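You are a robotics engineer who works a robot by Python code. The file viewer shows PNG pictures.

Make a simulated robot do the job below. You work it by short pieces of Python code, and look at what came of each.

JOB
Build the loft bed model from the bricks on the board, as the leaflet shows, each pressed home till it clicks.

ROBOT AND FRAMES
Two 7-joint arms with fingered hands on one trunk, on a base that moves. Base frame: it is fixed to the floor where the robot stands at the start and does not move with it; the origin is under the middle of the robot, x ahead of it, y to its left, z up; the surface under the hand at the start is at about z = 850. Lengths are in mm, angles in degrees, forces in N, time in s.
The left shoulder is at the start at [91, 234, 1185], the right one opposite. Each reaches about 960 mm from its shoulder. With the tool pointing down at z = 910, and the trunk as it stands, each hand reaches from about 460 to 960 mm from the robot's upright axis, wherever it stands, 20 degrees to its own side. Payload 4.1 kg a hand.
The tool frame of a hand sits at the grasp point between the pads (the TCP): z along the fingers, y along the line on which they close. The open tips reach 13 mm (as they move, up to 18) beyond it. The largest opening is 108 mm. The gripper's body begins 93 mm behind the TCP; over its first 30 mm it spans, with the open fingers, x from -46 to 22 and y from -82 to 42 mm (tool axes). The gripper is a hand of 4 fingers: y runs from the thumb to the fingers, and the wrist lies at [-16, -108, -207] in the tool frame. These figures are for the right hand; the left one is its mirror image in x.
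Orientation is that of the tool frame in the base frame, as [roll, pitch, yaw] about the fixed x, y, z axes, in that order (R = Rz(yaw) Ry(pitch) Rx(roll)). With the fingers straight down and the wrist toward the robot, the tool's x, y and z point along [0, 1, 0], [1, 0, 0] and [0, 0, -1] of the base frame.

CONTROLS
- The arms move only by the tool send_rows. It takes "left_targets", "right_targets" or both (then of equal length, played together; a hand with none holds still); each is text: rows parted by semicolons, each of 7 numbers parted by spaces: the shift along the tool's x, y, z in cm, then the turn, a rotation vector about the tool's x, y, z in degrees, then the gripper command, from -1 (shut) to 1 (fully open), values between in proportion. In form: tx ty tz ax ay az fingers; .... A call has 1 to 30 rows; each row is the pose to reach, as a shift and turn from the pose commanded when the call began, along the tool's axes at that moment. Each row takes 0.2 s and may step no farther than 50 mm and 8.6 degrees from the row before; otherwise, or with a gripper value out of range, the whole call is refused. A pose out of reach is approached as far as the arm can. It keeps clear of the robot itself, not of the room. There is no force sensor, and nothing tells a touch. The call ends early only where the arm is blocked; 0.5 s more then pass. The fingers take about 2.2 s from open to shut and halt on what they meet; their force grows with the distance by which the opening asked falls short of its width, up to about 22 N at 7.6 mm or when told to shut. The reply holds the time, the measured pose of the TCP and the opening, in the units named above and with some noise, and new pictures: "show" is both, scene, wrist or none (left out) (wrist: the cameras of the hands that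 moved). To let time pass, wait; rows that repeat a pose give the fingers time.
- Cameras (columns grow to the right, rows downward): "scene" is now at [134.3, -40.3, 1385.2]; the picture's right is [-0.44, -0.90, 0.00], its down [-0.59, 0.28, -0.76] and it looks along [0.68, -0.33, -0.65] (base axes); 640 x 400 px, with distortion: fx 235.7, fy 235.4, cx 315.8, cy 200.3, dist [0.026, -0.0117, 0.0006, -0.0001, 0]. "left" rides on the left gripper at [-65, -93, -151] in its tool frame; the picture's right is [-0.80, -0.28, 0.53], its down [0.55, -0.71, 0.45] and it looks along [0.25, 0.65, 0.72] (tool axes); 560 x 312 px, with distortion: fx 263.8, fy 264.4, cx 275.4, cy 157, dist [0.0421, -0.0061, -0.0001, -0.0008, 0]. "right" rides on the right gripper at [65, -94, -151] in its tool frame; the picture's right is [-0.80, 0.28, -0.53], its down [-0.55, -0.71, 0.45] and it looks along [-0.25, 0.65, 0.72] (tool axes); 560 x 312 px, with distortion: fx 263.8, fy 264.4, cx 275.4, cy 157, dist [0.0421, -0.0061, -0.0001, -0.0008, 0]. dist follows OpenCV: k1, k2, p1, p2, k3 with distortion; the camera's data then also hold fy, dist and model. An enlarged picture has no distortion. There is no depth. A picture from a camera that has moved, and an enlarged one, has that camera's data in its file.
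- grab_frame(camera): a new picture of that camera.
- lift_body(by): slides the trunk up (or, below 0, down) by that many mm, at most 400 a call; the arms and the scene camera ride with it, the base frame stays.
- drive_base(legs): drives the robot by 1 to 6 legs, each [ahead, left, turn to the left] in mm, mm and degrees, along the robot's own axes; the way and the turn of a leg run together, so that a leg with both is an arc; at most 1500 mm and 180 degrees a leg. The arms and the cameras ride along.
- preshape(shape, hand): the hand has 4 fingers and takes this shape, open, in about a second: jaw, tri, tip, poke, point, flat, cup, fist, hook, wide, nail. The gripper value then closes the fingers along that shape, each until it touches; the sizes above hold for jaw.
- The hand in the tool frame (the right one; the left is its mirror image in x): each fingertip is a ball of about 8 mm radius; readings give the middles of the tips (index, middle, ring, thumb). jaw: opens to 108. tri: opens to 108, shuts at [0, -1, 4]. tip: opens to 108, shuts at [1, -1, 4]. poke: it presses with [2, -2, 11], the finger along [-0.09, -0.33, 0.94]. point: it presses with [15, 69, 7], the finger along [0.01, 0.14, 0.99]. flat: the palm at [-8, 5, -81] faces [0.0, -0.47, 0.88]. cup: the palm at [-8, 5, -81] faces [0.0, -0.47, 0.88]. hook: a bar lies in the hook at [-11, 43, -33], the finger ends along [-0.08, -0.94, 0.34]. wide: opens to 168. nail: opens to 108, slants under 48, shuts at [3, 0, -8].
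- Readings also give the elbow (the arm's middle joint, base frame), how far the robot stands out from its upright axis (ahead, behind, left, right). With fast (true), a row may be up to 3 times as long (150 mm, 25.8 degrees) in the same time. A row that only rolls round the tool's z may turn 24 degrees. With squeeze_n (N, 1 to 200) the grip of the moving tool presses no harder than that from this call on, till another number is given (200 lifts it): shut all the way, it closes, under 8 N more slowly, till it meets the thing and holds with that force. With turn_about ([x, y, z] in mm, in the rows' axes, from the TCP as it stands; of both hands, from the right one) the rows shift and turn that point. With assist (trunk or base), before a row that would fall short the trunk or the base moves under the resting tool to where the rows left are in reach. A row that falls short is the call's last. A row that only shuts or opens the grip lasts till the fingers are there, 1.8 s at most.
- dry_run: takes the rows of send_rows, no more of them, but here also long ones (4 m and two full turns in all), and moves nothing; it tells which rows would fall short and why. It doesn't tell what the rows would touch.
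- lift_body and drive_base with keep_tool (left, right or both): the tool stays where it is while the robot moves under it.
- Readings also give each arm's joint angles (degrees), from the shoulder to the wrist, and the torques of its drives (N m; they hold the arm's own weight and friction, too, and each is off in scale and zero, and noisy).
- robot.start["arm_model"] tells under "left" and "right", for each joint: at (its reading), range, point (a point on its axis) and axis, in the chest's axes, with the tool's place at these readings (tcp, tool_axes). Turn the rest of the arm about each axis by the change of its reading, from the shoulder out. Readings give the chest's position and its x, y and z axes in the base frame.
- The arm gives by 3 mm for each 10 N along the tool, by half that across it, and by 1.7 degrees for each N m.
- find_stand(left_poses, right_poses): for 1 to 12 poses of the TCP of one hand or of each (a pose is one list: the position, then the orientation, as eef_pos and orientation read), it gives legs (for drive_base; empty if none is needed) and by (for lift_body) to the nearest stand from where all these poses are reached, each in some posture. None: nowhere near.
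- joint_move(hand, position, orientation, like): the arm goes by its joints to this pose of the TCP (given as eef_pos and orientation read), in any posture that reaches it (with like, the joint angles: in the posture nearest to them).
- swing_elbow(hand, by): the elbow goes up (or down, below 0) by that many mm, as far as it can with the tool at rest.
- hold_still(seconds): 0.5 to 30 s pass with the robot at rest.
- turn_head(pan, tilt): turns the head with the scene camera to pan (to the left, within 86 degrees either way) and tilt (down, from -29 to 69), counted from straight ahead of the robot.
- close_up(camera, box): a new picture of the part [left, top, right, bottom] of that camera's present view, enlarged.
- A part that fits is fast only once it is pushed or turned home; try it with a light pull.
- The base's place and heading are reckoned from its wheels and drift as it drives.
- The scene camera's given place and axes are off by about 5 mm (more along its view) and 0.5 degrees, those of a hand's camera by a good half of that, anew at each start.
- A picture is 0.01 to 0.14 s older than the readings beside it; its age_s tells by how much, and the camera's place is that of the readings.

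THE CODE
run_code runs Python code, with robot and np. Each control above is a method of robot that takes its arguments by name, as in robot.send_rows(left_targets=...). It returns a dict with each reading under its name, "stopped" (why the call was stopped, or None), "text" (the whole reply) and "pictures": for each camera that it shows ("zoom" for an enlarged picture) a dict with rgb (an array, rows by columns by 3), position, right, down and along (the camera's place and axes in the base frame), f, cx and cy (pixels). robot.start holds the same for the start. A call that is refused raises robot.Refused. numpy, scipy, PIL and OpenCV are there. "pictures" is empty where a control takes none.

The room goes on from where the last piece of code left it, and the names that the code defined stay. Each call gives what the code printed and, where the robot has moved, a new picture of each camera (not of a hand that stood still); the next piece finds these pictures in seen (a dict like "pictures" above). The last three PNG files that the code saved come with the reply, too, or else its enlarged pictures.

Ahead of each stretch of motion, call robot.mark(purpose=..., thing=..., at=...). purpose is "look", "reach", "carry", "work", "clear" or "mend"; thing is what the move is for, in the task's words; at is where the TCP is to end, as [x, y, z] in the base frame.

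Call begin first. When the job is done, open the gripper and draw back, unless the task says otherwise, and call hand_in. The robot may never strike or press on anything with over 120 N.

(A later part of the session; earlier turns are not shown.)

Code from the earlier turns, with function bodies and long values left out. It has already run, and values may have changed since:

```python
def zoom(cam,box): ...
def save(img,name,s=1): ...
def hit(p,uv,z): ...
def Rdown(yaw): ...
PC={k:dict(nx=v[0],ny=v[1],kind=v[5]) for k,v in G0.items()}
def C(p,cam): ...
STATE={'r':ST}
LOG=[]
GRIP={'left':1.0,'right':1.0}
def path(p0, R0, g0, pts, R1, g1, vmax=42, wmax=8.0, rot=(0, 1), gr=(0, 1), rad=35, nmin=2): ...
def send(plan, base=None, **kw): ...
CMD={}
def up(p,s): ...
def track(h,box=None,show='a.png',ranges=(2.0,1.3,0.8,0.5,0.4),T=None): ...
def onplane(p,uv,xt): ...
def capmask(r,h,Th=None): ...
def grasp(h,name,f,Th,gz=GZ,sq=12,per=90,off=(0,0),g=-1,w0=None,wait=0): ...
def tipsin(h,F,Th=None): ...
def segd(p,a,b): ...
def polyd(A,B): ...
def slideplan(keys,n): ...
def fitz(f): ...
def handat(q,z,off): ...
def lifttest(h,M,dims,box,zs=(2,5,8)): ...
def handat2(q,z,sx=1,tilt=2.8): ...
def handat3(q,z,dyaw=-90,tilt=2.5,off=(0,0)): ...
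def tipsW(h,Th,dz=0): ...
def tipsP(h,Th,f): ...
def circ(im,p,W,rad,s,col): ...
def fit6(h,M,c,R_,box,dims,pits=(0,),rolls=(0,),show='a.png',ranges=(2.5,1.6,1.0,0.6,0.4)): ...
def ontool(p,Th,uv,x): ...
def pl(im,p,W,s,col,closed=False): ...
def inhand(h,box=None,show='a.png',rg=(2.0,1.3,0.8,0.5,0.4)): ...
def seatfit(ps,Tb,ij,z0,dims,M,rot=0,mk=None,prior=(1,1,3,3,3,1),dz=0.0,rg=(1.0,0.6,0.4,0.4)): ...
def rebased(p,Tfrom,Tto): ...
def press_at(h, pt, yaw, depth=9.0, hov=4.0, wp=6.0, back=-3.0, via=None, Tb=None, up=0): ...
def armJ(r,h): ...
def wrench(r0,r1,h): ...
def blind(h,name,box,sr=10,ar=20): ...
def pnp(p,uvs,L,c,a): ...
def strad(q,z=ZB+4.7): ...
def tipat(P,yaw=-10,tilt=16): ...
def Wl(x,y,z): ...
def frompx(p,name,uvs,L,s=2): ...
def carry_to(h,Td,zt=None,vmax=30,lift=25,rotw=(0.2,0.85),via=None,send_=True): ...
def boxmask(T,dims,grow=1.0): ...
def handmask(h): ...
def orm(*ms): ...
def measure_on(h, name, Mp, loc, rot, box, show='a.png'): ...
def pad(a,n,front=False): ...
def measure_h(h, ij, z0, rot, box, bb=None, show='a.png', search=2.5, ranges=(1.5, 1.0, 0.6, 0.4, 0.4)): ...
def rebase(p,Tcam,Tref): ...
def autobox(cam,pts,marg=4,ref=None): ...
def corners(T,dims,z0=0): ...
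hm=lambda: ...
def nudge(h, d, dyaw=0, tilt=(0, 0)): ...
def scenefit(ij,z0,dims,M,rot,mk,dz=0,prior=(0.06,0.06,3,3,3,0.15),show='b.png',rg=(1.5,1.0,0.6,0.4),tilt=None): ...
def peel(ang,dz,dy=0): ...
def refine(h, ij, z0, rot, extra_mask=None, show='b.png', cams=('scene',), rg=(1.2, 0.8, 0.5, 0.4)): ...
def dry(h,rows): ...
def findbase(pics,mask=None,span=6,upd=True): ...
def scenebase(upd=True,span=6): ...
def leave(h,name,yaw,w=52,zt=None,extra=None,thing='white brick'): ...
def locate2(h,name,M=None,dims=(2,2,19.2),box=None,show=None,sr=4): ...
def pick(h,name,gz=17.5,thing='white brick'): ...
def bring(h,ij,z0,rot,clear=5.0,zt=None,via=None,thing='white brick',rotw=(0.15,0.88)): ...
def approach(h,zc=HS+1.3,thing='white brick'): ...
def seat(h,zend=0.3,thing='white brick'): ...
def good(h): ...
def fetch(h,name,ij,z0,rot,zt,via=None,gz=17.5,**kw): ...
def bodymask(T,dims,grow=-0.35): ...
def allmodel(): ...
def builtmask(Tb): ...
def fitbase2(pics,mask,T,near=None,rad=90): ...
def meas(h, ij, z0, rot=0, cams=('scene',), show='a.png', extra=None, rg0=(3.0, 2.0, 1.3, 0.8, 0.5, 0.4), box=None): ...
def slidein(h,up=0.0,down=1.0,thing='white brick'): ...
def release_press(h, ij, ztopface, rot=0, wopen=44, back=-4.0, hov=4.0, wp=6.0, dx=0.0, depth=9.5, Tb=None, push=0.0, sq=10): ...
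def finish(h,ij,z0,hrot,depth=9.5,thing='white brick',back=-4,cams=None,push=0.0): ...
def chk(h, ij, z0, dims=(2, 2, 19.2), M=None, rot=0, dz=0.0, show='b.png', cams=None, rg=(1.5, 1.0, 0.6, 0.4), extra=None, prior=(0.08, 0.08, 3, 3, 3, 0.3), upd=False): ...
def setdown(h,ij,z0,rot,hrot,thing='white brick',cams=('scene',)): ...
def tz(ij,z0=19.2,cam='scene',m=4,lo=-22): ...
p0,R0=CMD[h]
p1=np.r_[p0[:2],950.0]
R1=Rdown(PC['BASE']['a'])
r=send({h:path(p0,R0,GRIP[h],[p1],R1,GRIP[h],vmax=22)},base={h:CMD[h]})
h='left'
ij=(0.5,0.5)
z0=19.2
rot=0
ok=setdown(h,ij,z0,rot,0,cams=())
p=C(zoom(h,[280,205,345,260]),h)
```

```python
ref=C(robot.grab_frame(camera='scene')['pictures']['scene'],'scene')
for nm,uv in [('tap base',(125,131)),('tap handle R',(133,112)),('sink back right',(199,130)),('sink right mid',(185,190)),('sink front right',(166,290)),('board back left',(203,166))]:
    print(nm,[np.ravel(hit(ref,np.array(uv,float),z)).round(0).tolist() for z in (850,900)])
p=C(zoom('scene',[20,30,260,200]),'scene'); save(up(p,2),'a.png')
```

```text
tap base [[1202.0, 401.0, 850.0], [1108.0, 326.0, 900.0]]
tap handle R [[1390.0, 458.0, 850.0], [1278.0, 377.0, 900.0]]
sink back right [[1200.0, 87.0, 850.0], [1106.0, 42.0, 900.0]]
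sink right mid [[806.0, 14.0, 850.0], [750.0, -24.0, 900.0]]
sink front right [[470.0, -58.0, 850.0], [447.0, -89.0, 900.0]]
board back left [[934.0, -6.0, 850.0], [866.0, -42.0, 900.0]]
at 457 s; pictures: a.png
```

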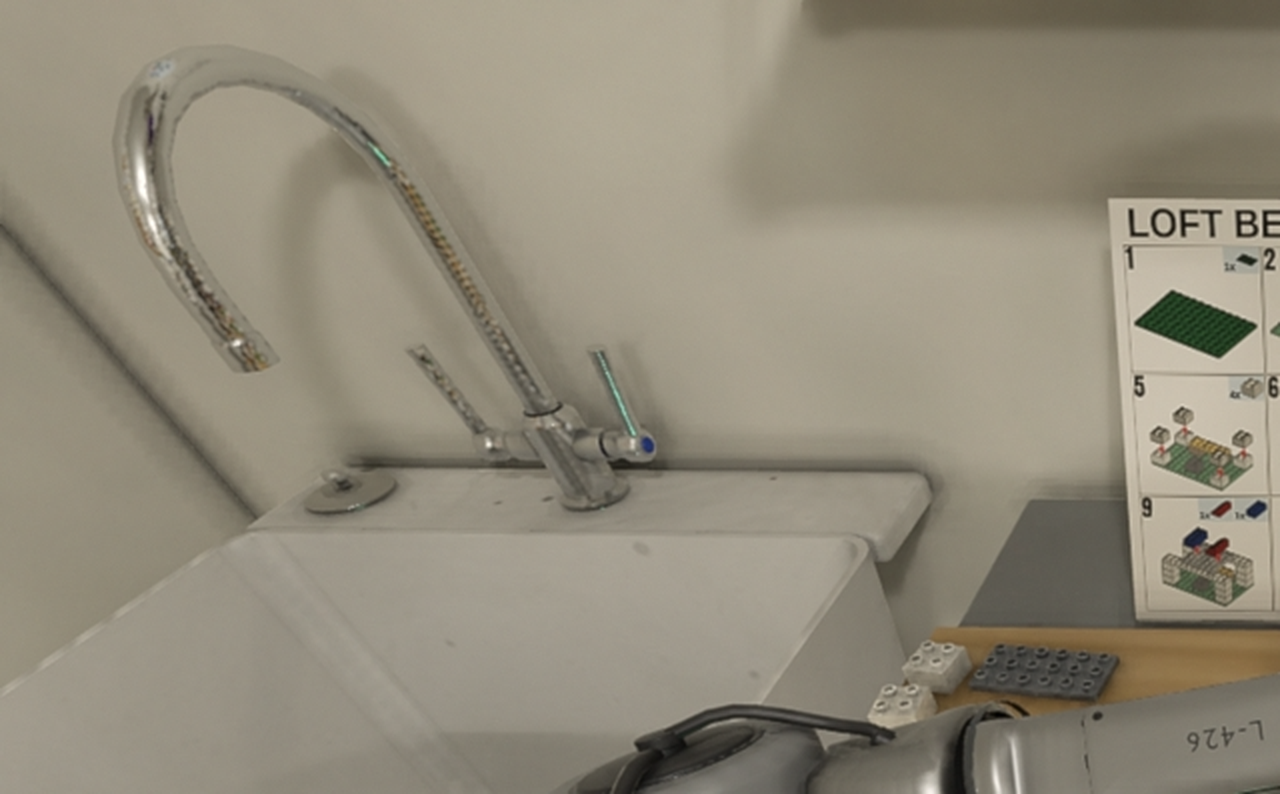

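```python
r=leave('left','W2',PC['W2']['a']-90,zt=955); T,s2=scenebase()
ims=[tz((0.5,6.5)),tz((0.5,0.5)),tz((10.5,0.5)),tz((10.5,6.5))]; hmin=min(i.shape[0] for i in ims); save(np.hstack([i[:hmin,60:-60] for i in ims]),'a.png')
r=leave('right','W8',PC['W8']['a'],zt=956)
```

```text
left t 462.5 pos [821.0, -24.7, 923.1] ori [-179.9, 0.0, -0.8] w 50.9 stopped None
 base 70 [ 767.1 -520.4  868.4] [ 0.02 -0.02 -1.93] moved [-1.6  1.7  0.7]
right t 465.9 pos [759.2, -306.1, 921.9] ori [-179.7, 0.2, 84.9] w 48.3 stopped None
at 466 s; pictures: scene, right, left
```

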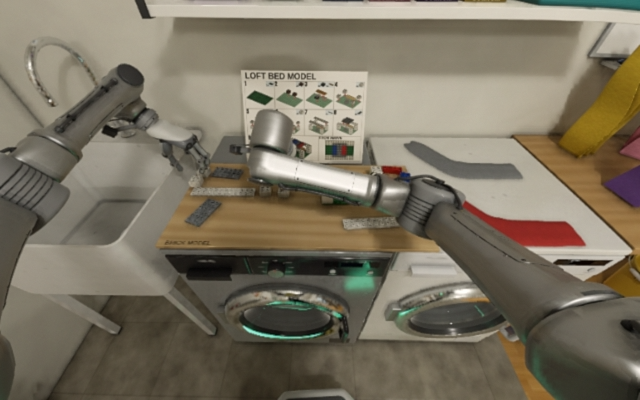

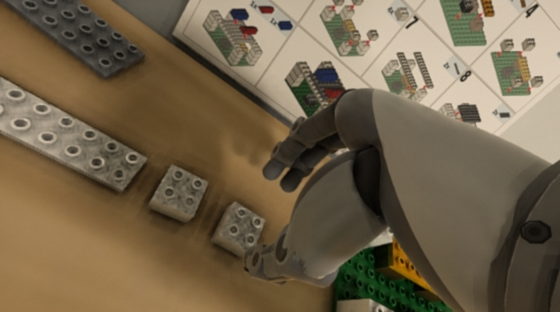

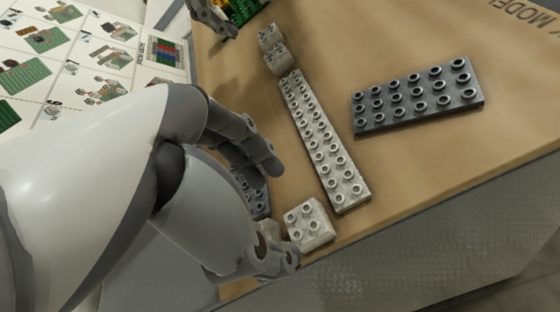

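```python
print(STATE['r']['right_elbow'],STATE['r']['right_joint angles'],STATE['r']['chest position'])
save(np.hstack([i[:hmin,60:-60] for i in ims]),'a.png')
```

```text
[523.9, -618.2, 1032.1] [66.0, 14.7, -59.3, 93.0, 28.9, -99.1, 80.2] [86.4, -379.0, 1166.2]
at 466 s; pictures: none, as the robot has not moved
```

```python
save(np.ascontiguousarray(np.hstack([i[:hmin,100:-100] for i in ims])),'seams.png'); print([i.shape for i in ims])
```

```text
[(794, 640, 3), (794, 640, 3), (794, 640, 3), (794, 640, 3)]
at 466 s; pictures: seams.png
```

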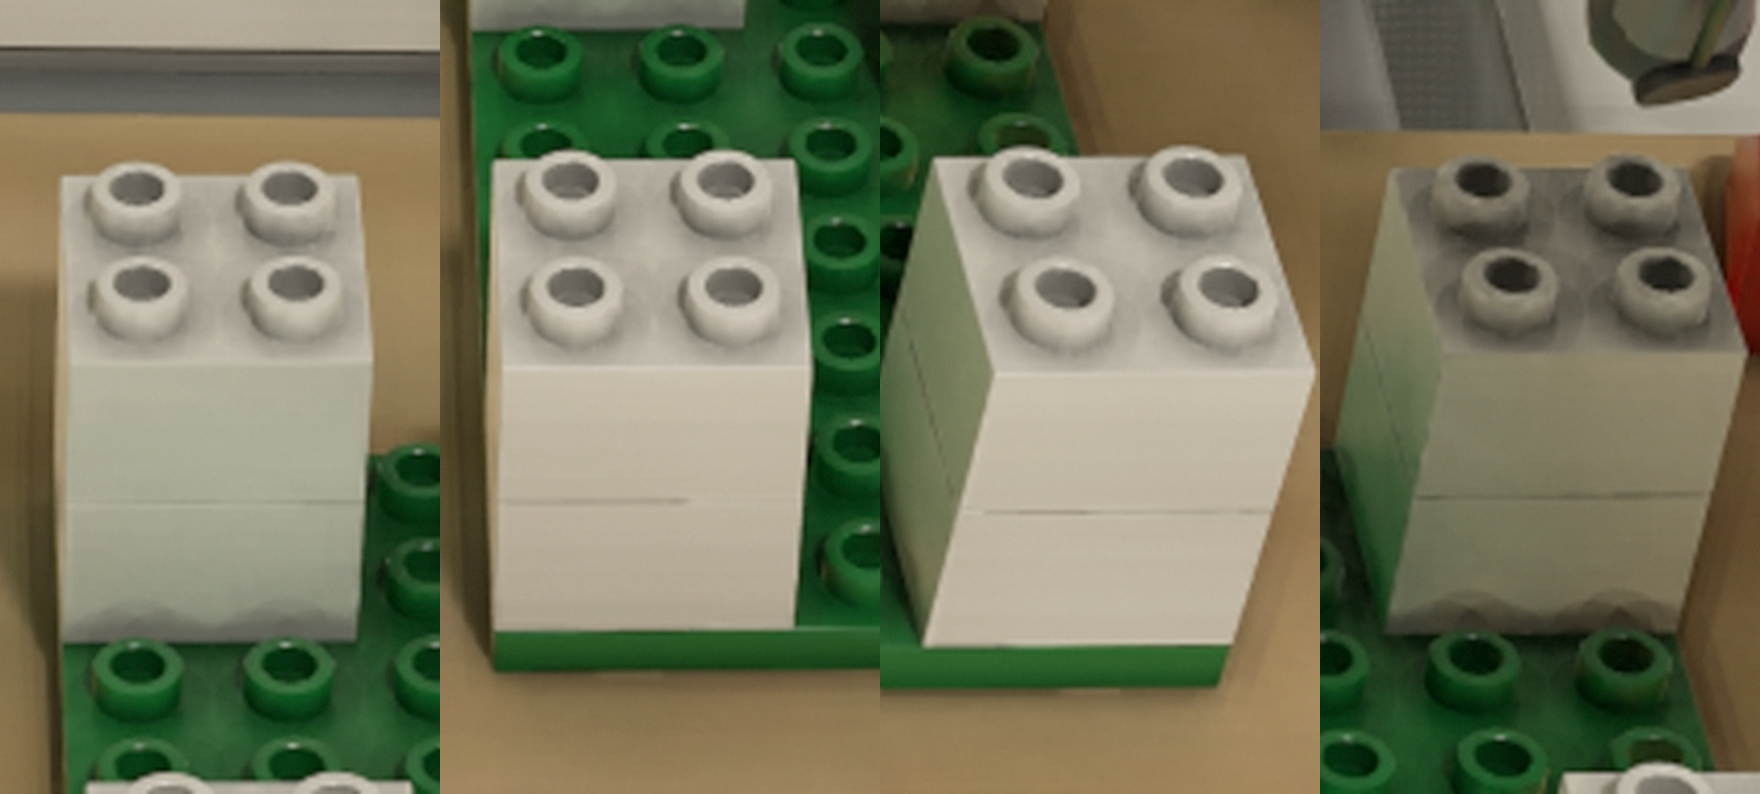

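```python
h='right'; ij=(10.5,6.5); z0=38.4; rot=0
ok=fetch(h,'W8',ij,z0,rot,952); print(ok)
if ok: ok=setdown(h,ij,z0,rot,0); print(ok); p=C(zoom(h,[205,205,280,265]),h); save((255*(up(p,2)/255.)**0.8).astype(np.uint8),'c.png')
```

```text
locate W8 [-0.76 -0.29  0.15  4.    0.04  0.71] lag [-0.9  0.6  2.5] read [-0.8  1.6  0.8]
  free fit [ 0.1  -0.09 -0.2  -0.09] 232 / 248
right t 468.6 pos [757.8, -306.5, 877.8] ori [179.8, -0.3, 84.5] w 26.0 stopped None
[[9.0, 21.5, 4.0], [-10.2, 20.5, 5.1], [-26.9, -7.2, -60.5], [-0.7, -22.2, 3.5]]
 gripped: z -1.32 tilt [-0.7  0.3 -1.3] inhand [-0.3 -0.2 17.2] inl 162 / 185 lag [-1.9  1.4  1.1]
 in-hand tilt [179.2  -0.6  90.9]
right t 472.8 pos [813.1, -601.0, 929.7] ori [179.3, -0.5, 88.9] w 24.3 stopped None
 off [1.24 0.18 7.7 ] tilt/yaw [ 0.48  0.43 -0.31] (own [1.1 0.3 7.9] (165, 176) ) inl 298 / 322 [174, 148] model [(1886, 2089), (2070, 2374)] slip [0.43 0.58 0.94] inhand [ 0.1  0.4 17. ] base [ 0.7 -0.1 -0.6] -0.01 lag [0.2 0.5 1.7]
True
right t 473.5 pos [810.2, -600.9, 928.2] ori [179.4, -0.5, 89.3] w 23.5 stopped None
 off [-0.96  0.79  5.5 ] tilt/yaw [-0.2   0.94  1.08] (own [-1.1  0.8  5.9] (162, 179) ) inl 294 / 322 [176, 146] model [(1861, 2052), (2069, 2355)] slip [ 0.14 -0.18 -0.01] inhand [ 0.3  0.2 16.9] base [-0.4  0.8  0. ] -0.1 lag [-1.7  1.7  2.7]
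right t 474.8 pos [811.3, -602.5, 927.0] ori [178.4, -0.5, 88.3] w 23.8 stopped None
 off [-0.12 -0.01  3.18] tilt/yaw [-0.11 -0.05  0.22] (own [-0.2  0.1  3.4] (170, 182) ) inl 306 / 329 [179, 150] model [(1821, 1989), (2080, 2371)] slip [-0.   -0.02 -0.12] inhand [ 0.3  0.2 16.8] base [ 0.8 -0.5  0.5] -0.18 lag [-0.7  0.5  4. ]
right t 479.7 pos [809.1, -601.8, 941.6] ori [178.9, -0.2, 87.9] w 7.7 stopped None
[[9.4, 7.6, 3.6], [-10.4, 9.3, 2.8], [-27.5, -8.0, -59.8], [-0.2, -12.7, 3.1]] force ~ 38
 seat (10.5, 6.5) [ 0.06 -0.11  0.08] tilt/yaw [-0.17 -0.44  0.22] inl 267 / 298 sd [0.06 0.04 0.08 0.11 0.16 0.08]
  base moved {'right': ([0.4, 0.4, -0.5], 0.13), 'scene': ([0.0, 0.2, 0.3], 0.12)}
True
at 480 s; pictures: scene, right, a.png, b.png, c.png
```

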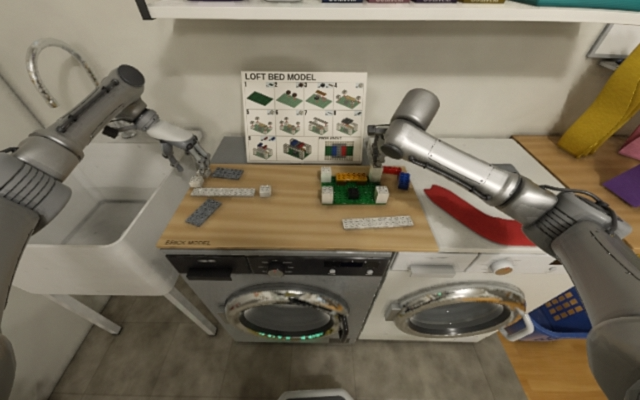

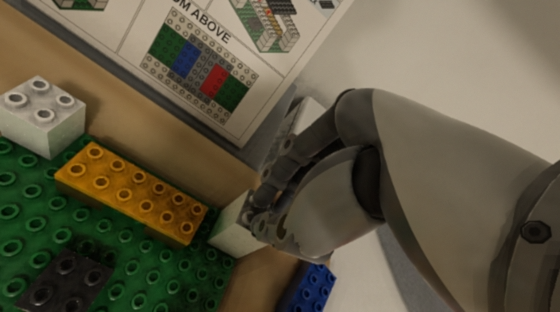

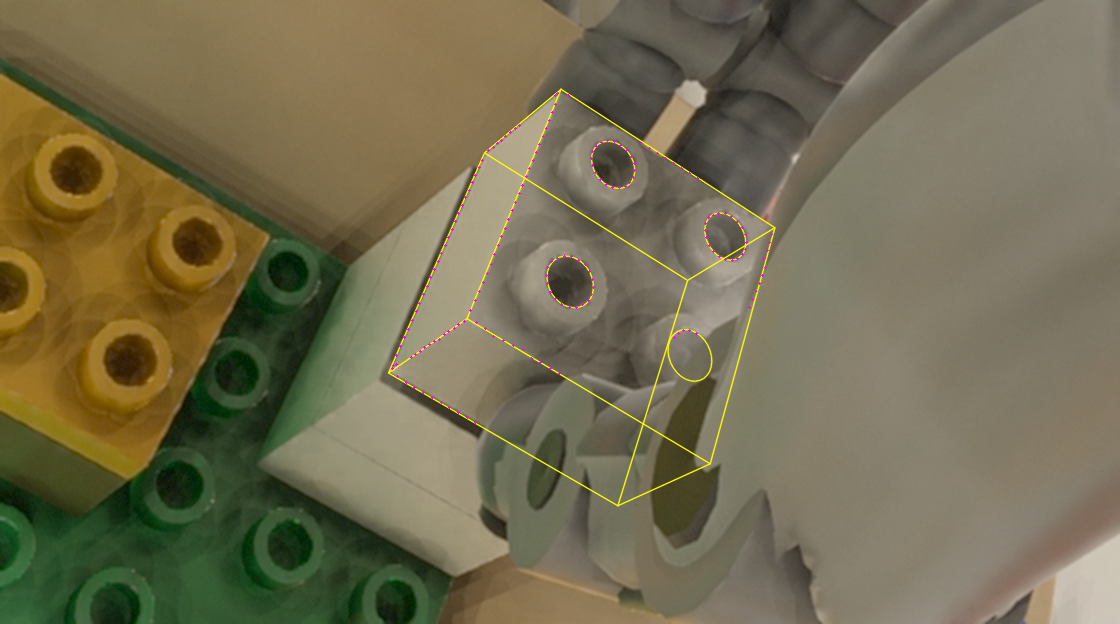

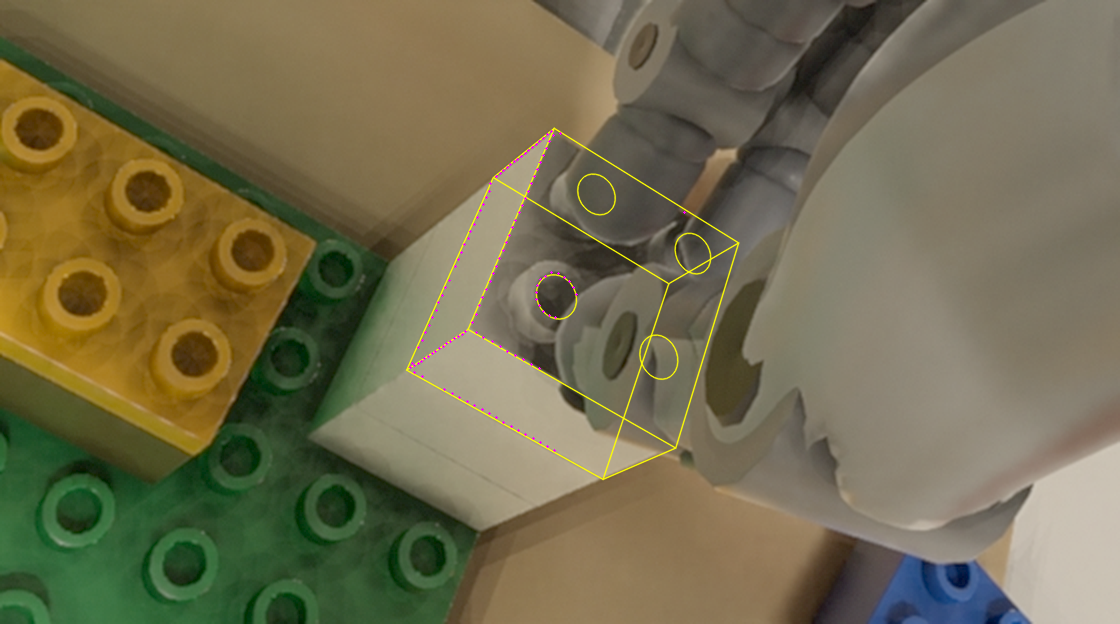

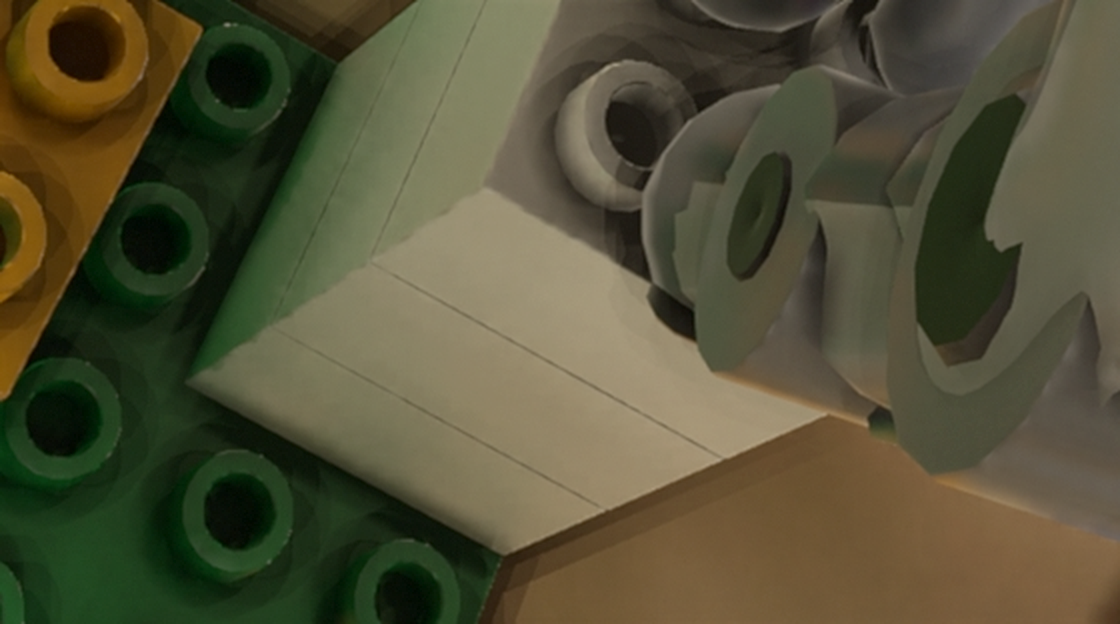

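```python
p0,R0=CMD[h]
r=leave('right','W7',PC['W7']['a'],zt=965); T,s2=scenebase()
h='right'; ij=(10.5,0.5); z0=38.4; rot=0
ok=fetch(h,'W7',ij,z0,rot,955); print(ok)
if ok: ok=setdown(h,ij,z0,rot,0); print(ok); p=C(zoom(h,[205,205,280,265]),h); save((255*(up(p,2)/255.)**0.9).astype(np.uint8),'c.png')
```

```text
right t 483.7 pos [767.3, -250.7, 922.7] ori [179.9, 0.1, 91.0] w 48.8 stopped None
 base 6 [ 767.8 -520.8  868.1] [ 0.13  0.02 -1.94] moved [-0.1  0.   0.4]
 locate W7 [ 0.15 -0.42  0.02  4.    0.05  0.69] lag [ 0.3 -0.   3.2] read [ 1.3 -0.1  1.6]
  free fit [ 0.01 -0.   -0.06 -0.12] 246 / 253
right t 486.8 pos [763.1, -250.2, 877.5] ori [-180.0, -0.2, 91.5] w 26.3 stopped None
[[9.2, 21.9, 3.7], [-10.5, 20.9, 4.3], [-26.5, -6.0, -65.5], [-0.3, -20.8, 3.4]]
 gripped: z 0.05 tilt [-0.4  0.7 -0.8] inhand [-1.2  0.9 16.9] inl 145 / 159 lag [ 0.3 -0.7  2.7]
 in-hand tilt [179.5  -0.8  91.1]
right t 491.6 pos [717.3, -598.6, 929.5] ori [179.6, -0.5, 89.4] w 26.0 stopped None
 off [0.9  0.33 7.24] tilt/yaw [0.15 0.54 1.04] (own [0.9 0.4 7.3] (154, 163) ) inl 281 / 297 [163, 134] model [(2617, 2926), (2426, 2712)] slip [ 0.49 -0.29  0.96] inhand [-0.7  0.6 16.7] base [-0.   0.9  1. ] 0.02 lag [0.3 1.4 2.7]
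True
right t 492.3 pos [716.0, -597.7, 928.7] ori [178.8, -0.4, 88.1] w 26.0 stopped None
 off [0.   0.04 5.52] tilt/yaw [ 0.15 -0.27 -0.25] (own [-0.1  0.1  5.6] (153, 161) ) inl 272 / 296 [161, 135] model [(2685, 2940), (2339, 2682)] slip [ 0.   -0.06 -0.05] inhand [-0.7  0.6 16.6] base [0.1 0.8 1.8] -0.02 lag [0.3 1.4 4.1]
right t 493.6 pos [715.3, -597.9, 926.7] ori [178.9, -0.4, 88.5] w 25.7 stopped None
 off [-0.11 -0.02  3.5 ] tilt/yaw [ 0.68 -0.    0.51] (own [-0.4  0.1  3.9] (152, 164) ) inl 272 / 297 [163, 134] model [(2586, 2867), (2245, 2490)] slip [ 0.31 -0.16 -0.17] inhand [-0.4  0.4 16.5] base [-2.   0.9  0.3] 0.09 lag [-2.   1.   3.7]
right t 498.3 pos [712.4, -599.0, 941.0] ori [179.0, -0.1, 87.9] w 5.8 stopped None
[[8.6, 7.1, 2.1], [-10.4, 8.1, 2.2], [-26.6, -8.3, -60.3], [0.1, -11.4, 2.5]] force ~ 36
 seat (10.5, 0.5) [ 0.08 -0.07  0.11] tilt/yaw [-0.05 -0.73  0.23] inl 267 / 313 sd [0.06 0.04 0.09 0.11 0.16 0.07]
  base moved {'right': ([-0.4, 0.2, -0.1], 0.11), 'scene': ([1.2, -0.4, 0.5], 0.11)}
True
at 498 s; pictures: scene, right, a.png, b.png, c.png
```

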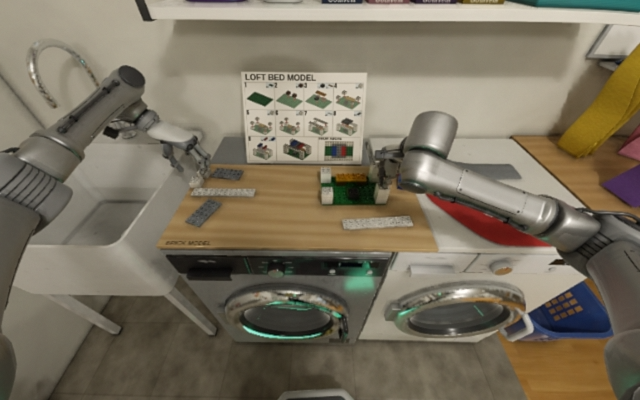

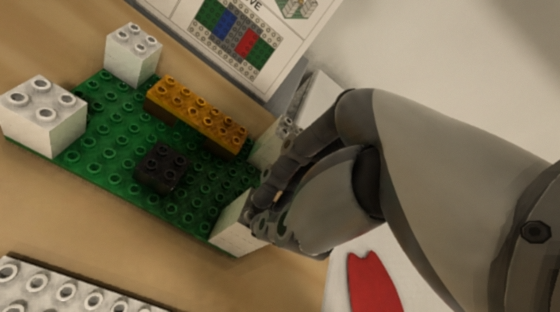

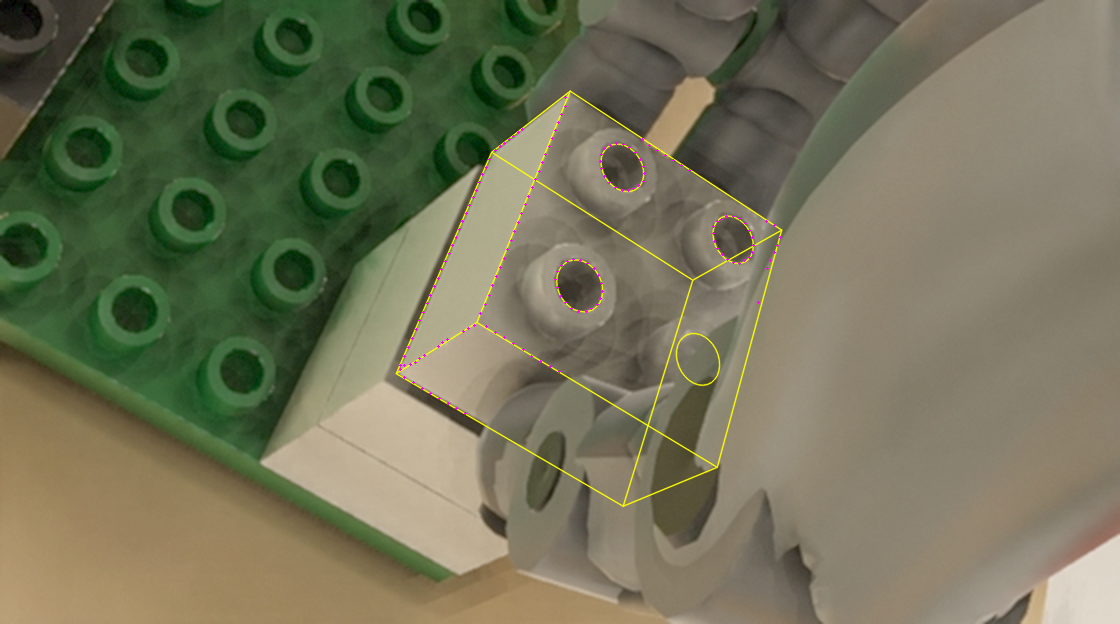

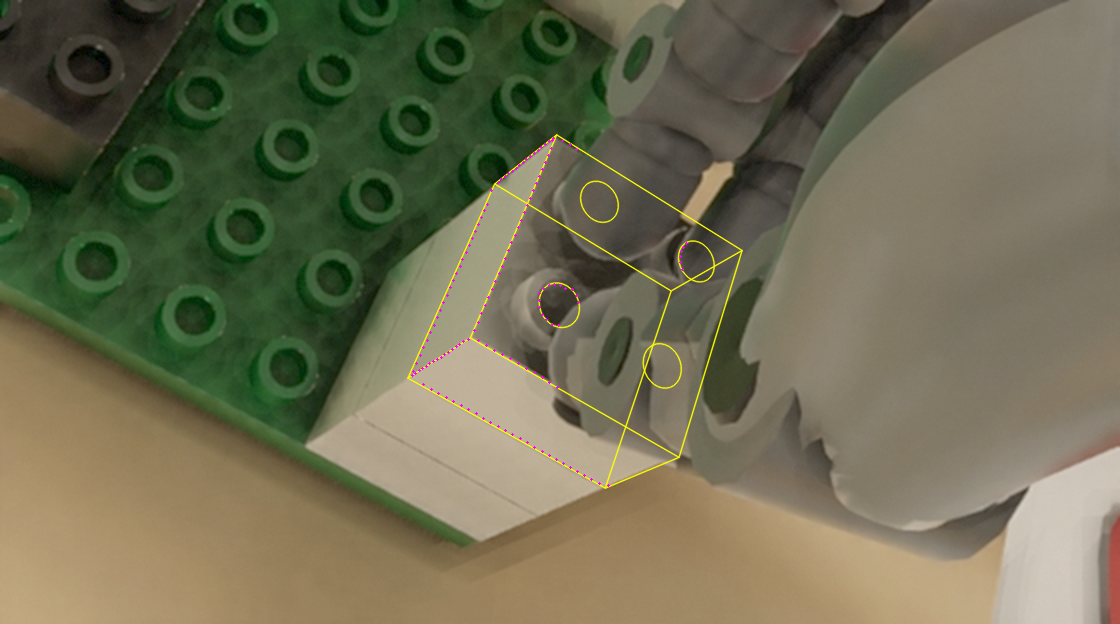

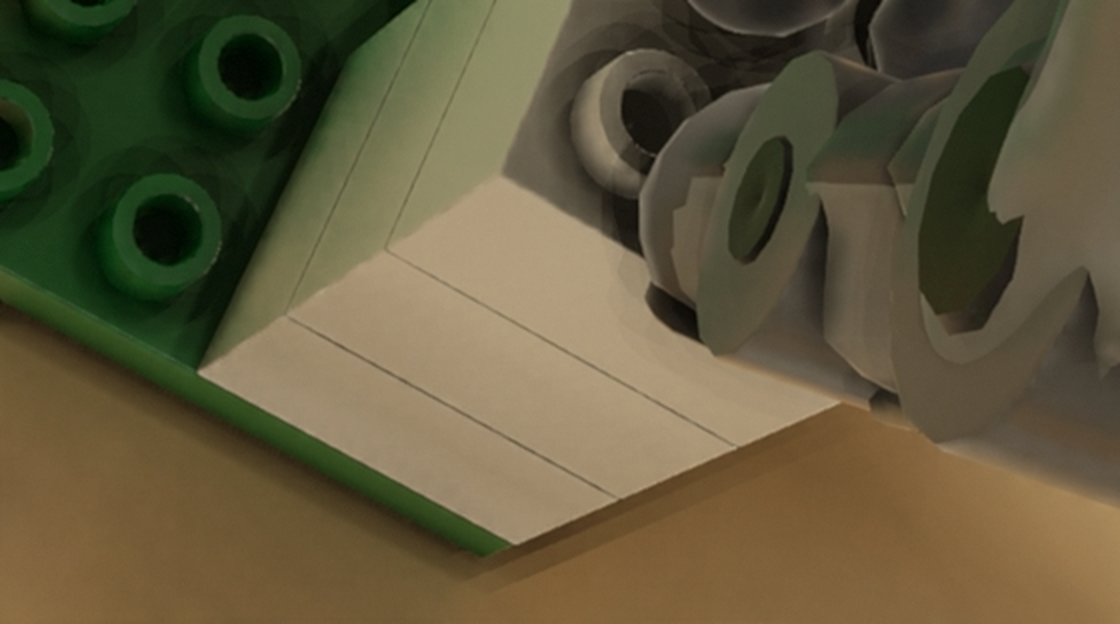

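```python
print(PC['BLUE'],PC['RED'],PC['LP1'],PC['LP2'],PC['GP1'],PC['GP2'])
r=leave('right','BLUE',PC['BLUE']['a'],w=84,zt=962,thing='blue brick'); T,s2=scenebase()
h='left'; ij=(0.5,6.5); z0=38.4; rot=0
ok=fetch(h,'W2',ij,z0,rot,950); print(ok)
```

```text
{'nx': 4, 'ny': 2, 'kind': 'b', 'x': np.float64(795.3118205780213), 'y': np.float64(-695.034251279201), 'a': np.float64(-20.94682835895239)} {'nx': 1, 'ny': 4, 'kind': 'b', 'x': np.float64(854.0539574480122), 'y': np.float64(-656.4491278130181), 'a': np.float64(-14.670452646297255)} {'nx': 2, 'ny': 12, 'kind': 'p', 'x': np.float64(772.3891923900065), 'y': np.float64(-119.0181402891637), 'a': np.float64(-3.413239672879418)} {'nx': 2, 'ny': 12, 'kind': 'p', 'x': np.float64(629.0118637561292), 'y': np.float64(-570.6955063496048), 'a': np.float64(1.6016328613420834)} {'nx': 3, 'ny': 6, 'kind': 'p', 'x': np.float64(866.1561661691646), 'y': np.float64(-110.84780882197693), 'a': np.float64(-10.781796418713796)} {'nx': 6, 'ny': 3, 'kind': 'p', 'x': np.float64(691.3372229954756), 'y': np.float64(-82.62593214841193), 'a': np.float64(-25.254787601931163)}
right t 500.2 pos [796.7, -694.9, 922.5] ori [-179.8, -0.1, 68.9] w 44.6 stopped None
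 base 71 [ 767.8 -520.   868.3] [-0.01  0.   -1.35] moved [ 2.  -0.1  0.6]
 locate W2 [-1.42 -0.94 -0.09  4.    0.07  0.69] lag [-0.1 -0.7  1. ] read [ 0.  -1.1 -0.6]
  free fit [-0.03  0.48  0.55 -0.11] 248 / 268
left t 503.7 pos [816.8, -24.4, 877.7] ori [-179.9, 0.0, -0.8] w 24.4 stopped None
[[-9.2, 19.9, 4.0], [10.3, 20.0, 3.4], [26.7, -7.7, -65.5], [1.5, -21.9, 2.6]]
 gripped: z -0.55 tilt [ 0.7 -0.7  0.4] inhand [ 1.1  0.6 16.4] inl 159 / 178 lag [ 0.3 -1.3 -1. ]
 in-hand tilt [-179.3    0.5   -0.1]
left t 508.9 pos [816.5, -440.7, 929.2] ori [179.1, 0.7, -1.3] w 23.4 stopped None
 off [1.57 1.38 7.31] tilt/yaw [-0.22  0.23 -0.44] (own [1.6 1.3 7.2] (165, 174) ) inl 358 / 382 [176, 206] model [(2613, 2860), (2011, 2270)] slip [-0.08 -0.36  1.25] inhand [ 1.1  0.2 16.5] base [-1.  -0.3  0.6] -0.1 lag [ 0.3 -0.1  0.6]
True
at 509 s; pictures: scene, right, left, a.png, b.png
```

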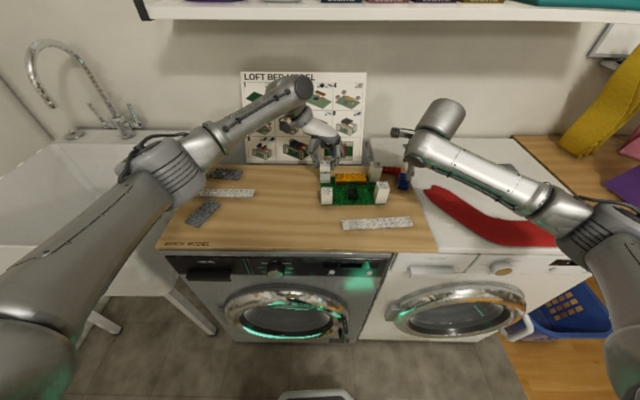

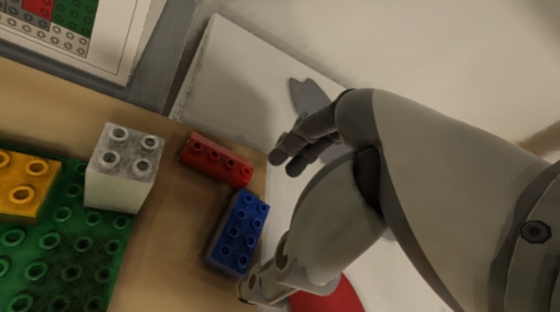

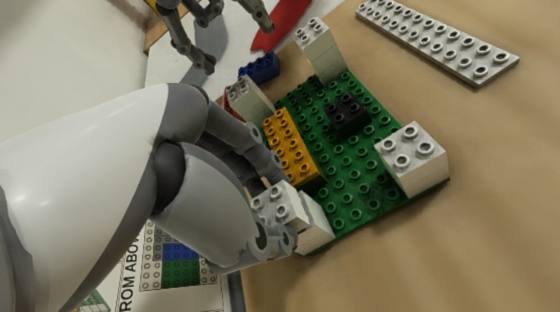

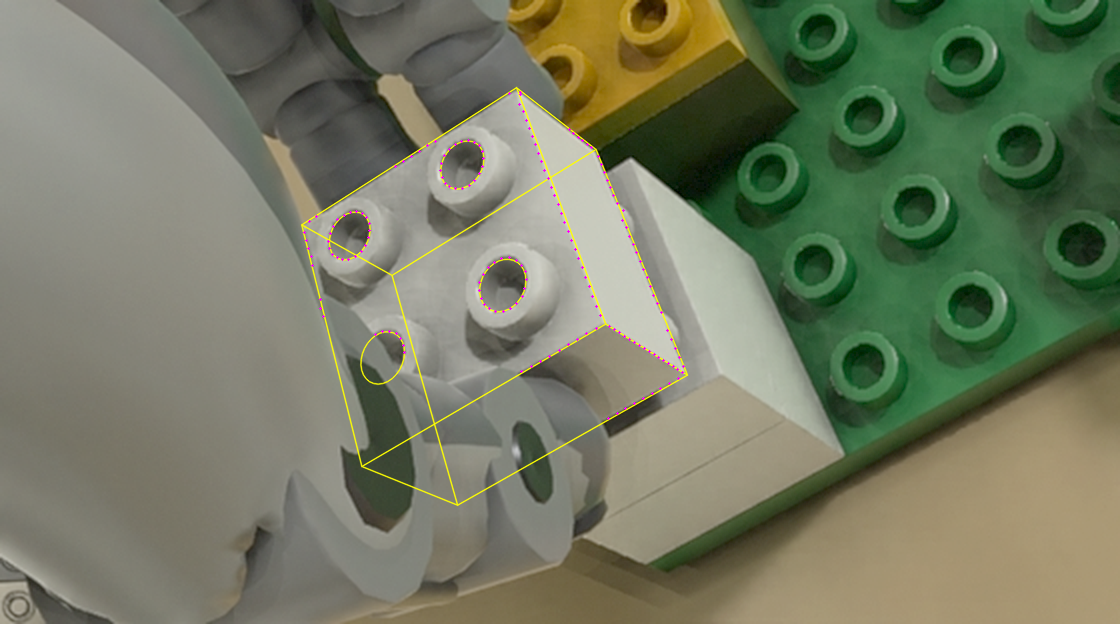

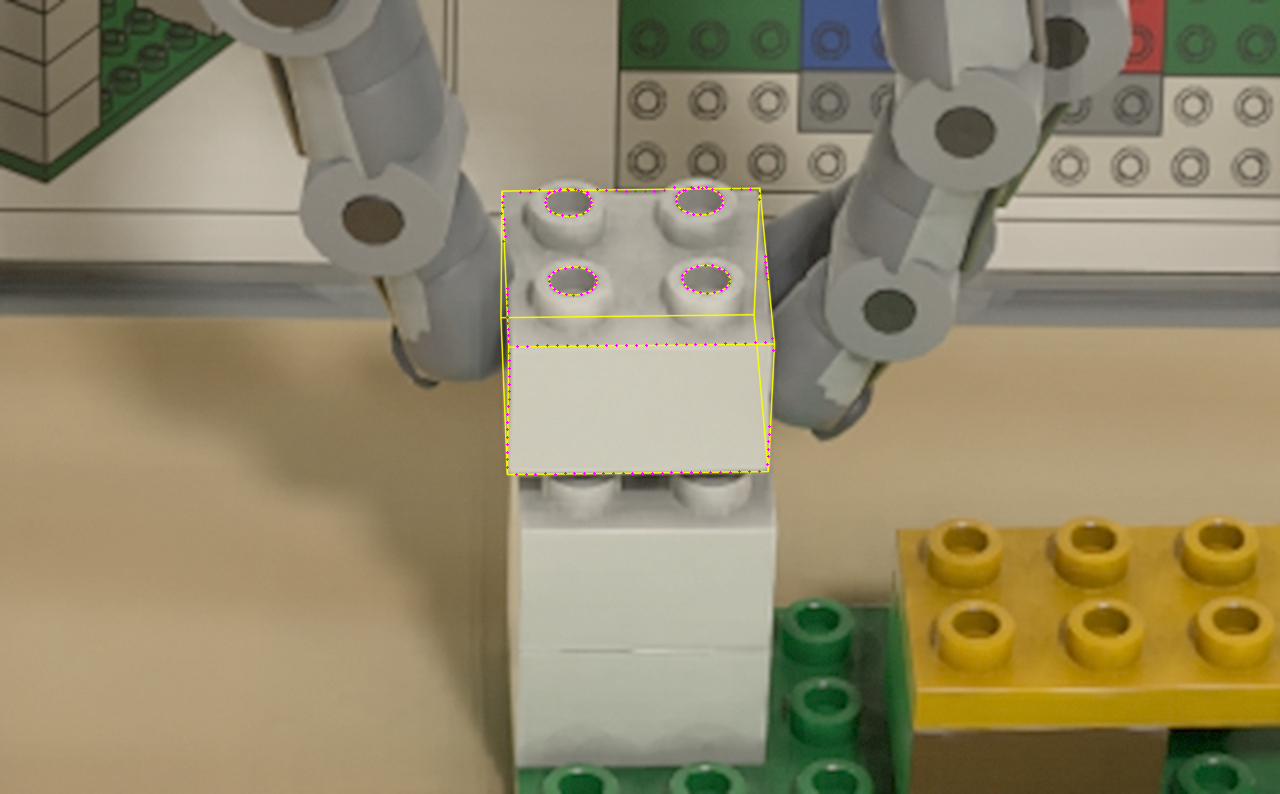

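```python
ok=setdown(h,ij,z0,rot,-90); print(ok); p=C(zoom(h,[280,205,355,265]),h); save((255*(up(p,2)/255.)**0.9).astype(np.uint8),'c.png')
```

```text
left t 509.6 pos [814.5, -440.8, 927.8] ori [179.6, 0.2, -0.8] w 23.4 stopped None
 off [-0.41  0.49  5.11] tilt/yaw [ 0.2   0.05 -0.09] (own [-0.4  0.6  5.2] (169, 175) ) inl 367 / 378 [175, 203] model [(2464, 2685), (1991, 2287)] slip [ 0.01 -0.02 -0.01] inhand [ 1.1  0.2 16.5] base [-1.2  0.1 -0.4] -0.06 lag [-0.5  1.  -0.3]
left t 510.9 pos [815.1, -442.7, 927.1] ori [179.6, 0.2, -0.9] w 23.4 stopped None
 off [-0.09 -0.11  3.25] tilt/yaw [ 0.17 -0.12 -0.32] (own [-0.1 -0.   3.3] (164, 175) ) inl 356 / 380 [175, 205] model [(2477, 2704), (1988, 2254)] slip [ 0.07 -0.11 -0.22] inhand [ 1.1  0.1 16.3] base [-1.5 -0.5 -1. ] -0.01 lag [-1.   0.1  0.1]
left t 515.8 pos [814.0, -439.6, 941.3] ori [179.3, -0.3, -1.4] w 7.9 stopped None
[[-8.4, 8.6, 2.9], [10.7, 9.1, 2.8], [26.9, -7.6, -60.1], [-0.3, -12.2, 3.0]] force ~ 37
 seat (0.5, 6.5) [-0.07 -0.08 -0.12] tilt/yaw [ 0.15  0.25 -0.24] inl 184 / 234 sd [0.05 0.05 0.08 0.14 0.19 0.11]
  base moved {'left': ([-0.0, 0.2, 0.6], -0.05), 'scene': ([1.7, 0.3, 0.3], -0.02)}
True
at 516 s; pictures: scene, left, a.png, b.png, c.png
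```

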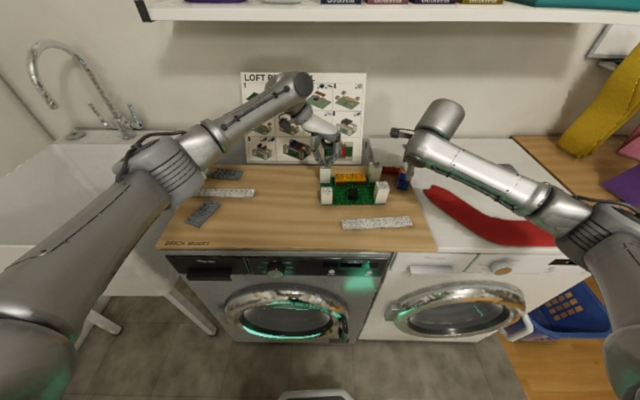

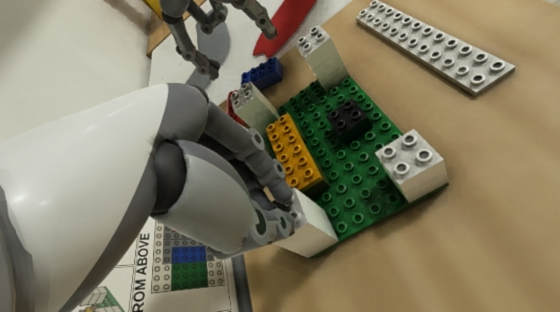

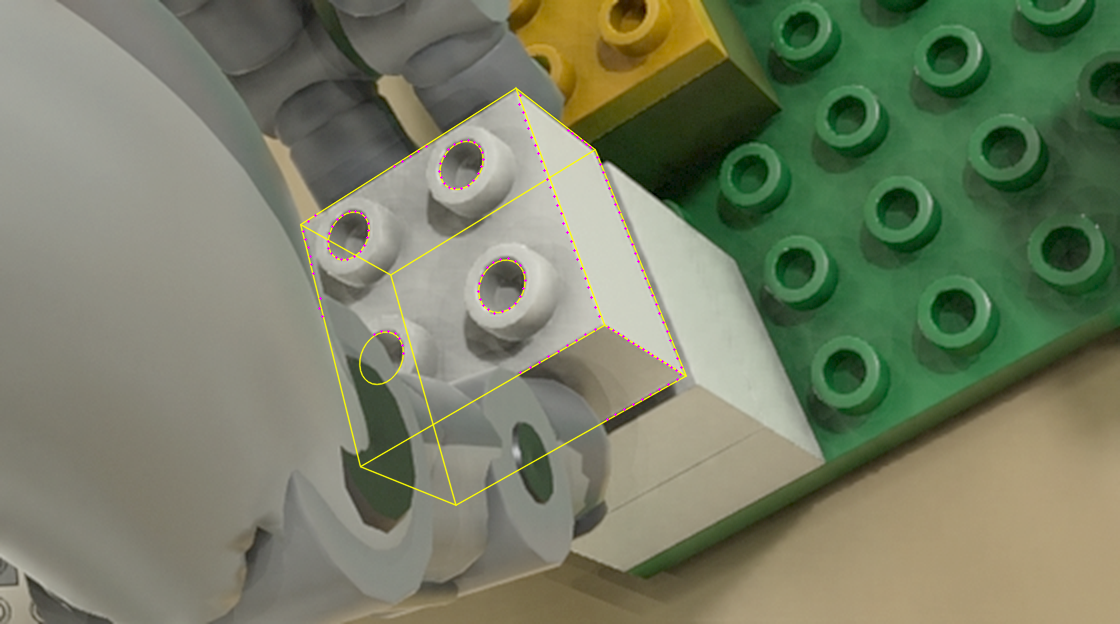

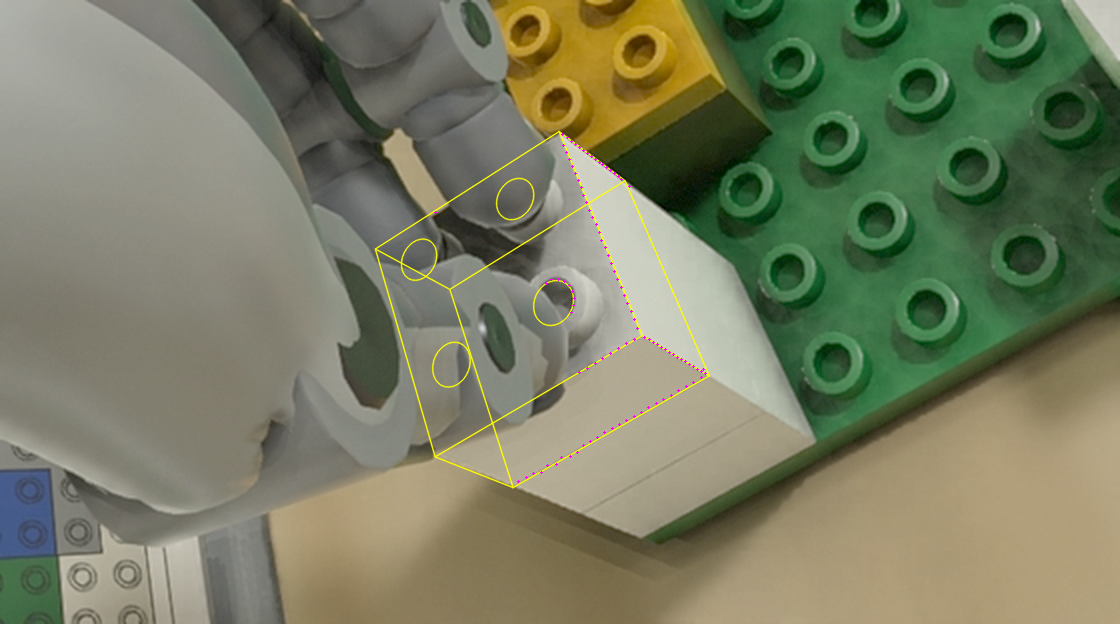

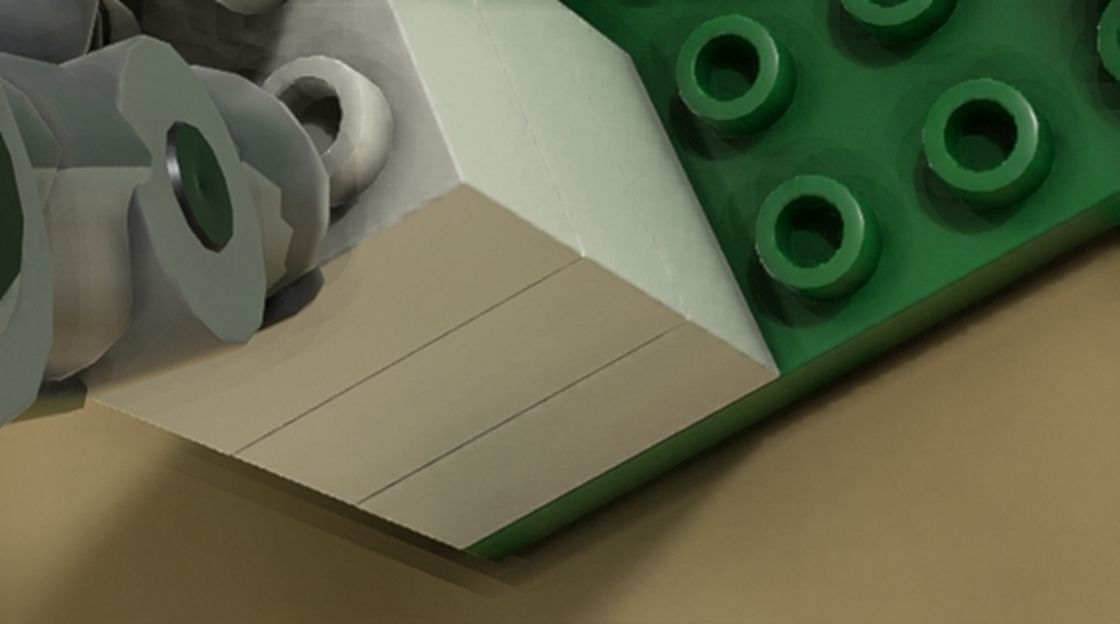

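```python
r=leave('left','W1',PC['W1']['a'],zt=966); T,s2=scenebase()
h='left'; ij=(0.5,0.5); z0=38.4; rot=-90
ok=fetch(h,'W1',ij,z0,rot,950); print(ok)
```

```text
left t 520.3 pos [868.4, -35.7, 923.3] ori [179.8, 0.3, 76.8] w 50.4 stopped None
 base 70 [ 767.2 -521.2  868.4] [-0.01  0.   -1.34] moved [ 0.9 -0.7  0.7]
 locate W1 [ 0.04 -0.18 -0.14  4.    0.04  0.74] lag [-0.2 -1.5  0. ] read [ 0.6 -1.4  0.3]
  free fit [0.01 0.11 0.17 0.18] 227 / 254
left t 523.1 pos [867.1, -34.8, 879.5] ori [-180.0, 0.2, 77.2] w 29.1 stopped None
[[-9.7, 20.9, 4.3], [9.3, 20.6, 4.2], [27.1, -7.4, -61.5], [0.6, -22.6, 2.7]]
 gripped: z -0.38 tilt [0.1 1.  0.7] inhand [ 0.2  1.  17.8] inl 146 / 178 lag [-0.8 -0.9 -0.2]
 in-hand tilt [-179.6   -1.    89.4]
left t 528.3 pos [722.3, -437.7, 931.5] ori [178.7, 0.5, -1.8] w 25.8 stopped None
 off [0.99 1.4  7.68] tilt/yaw [-0.5   0.95 -0.57] (own [1.2 1.1 7.3] (169, 175) ) inl 335 / 379 [177, 202] model [(988, 1073), (2000, 2252)] slip [-0.42 -0.1   0.81] inhand [-0.3  0.9 17.4] base [-0.3 -0.7 -0.5] -0.11 lag [ 1.  -0.4 -0.5]
True
at 528 s; pictures: scene, left, a.png, b.png
```

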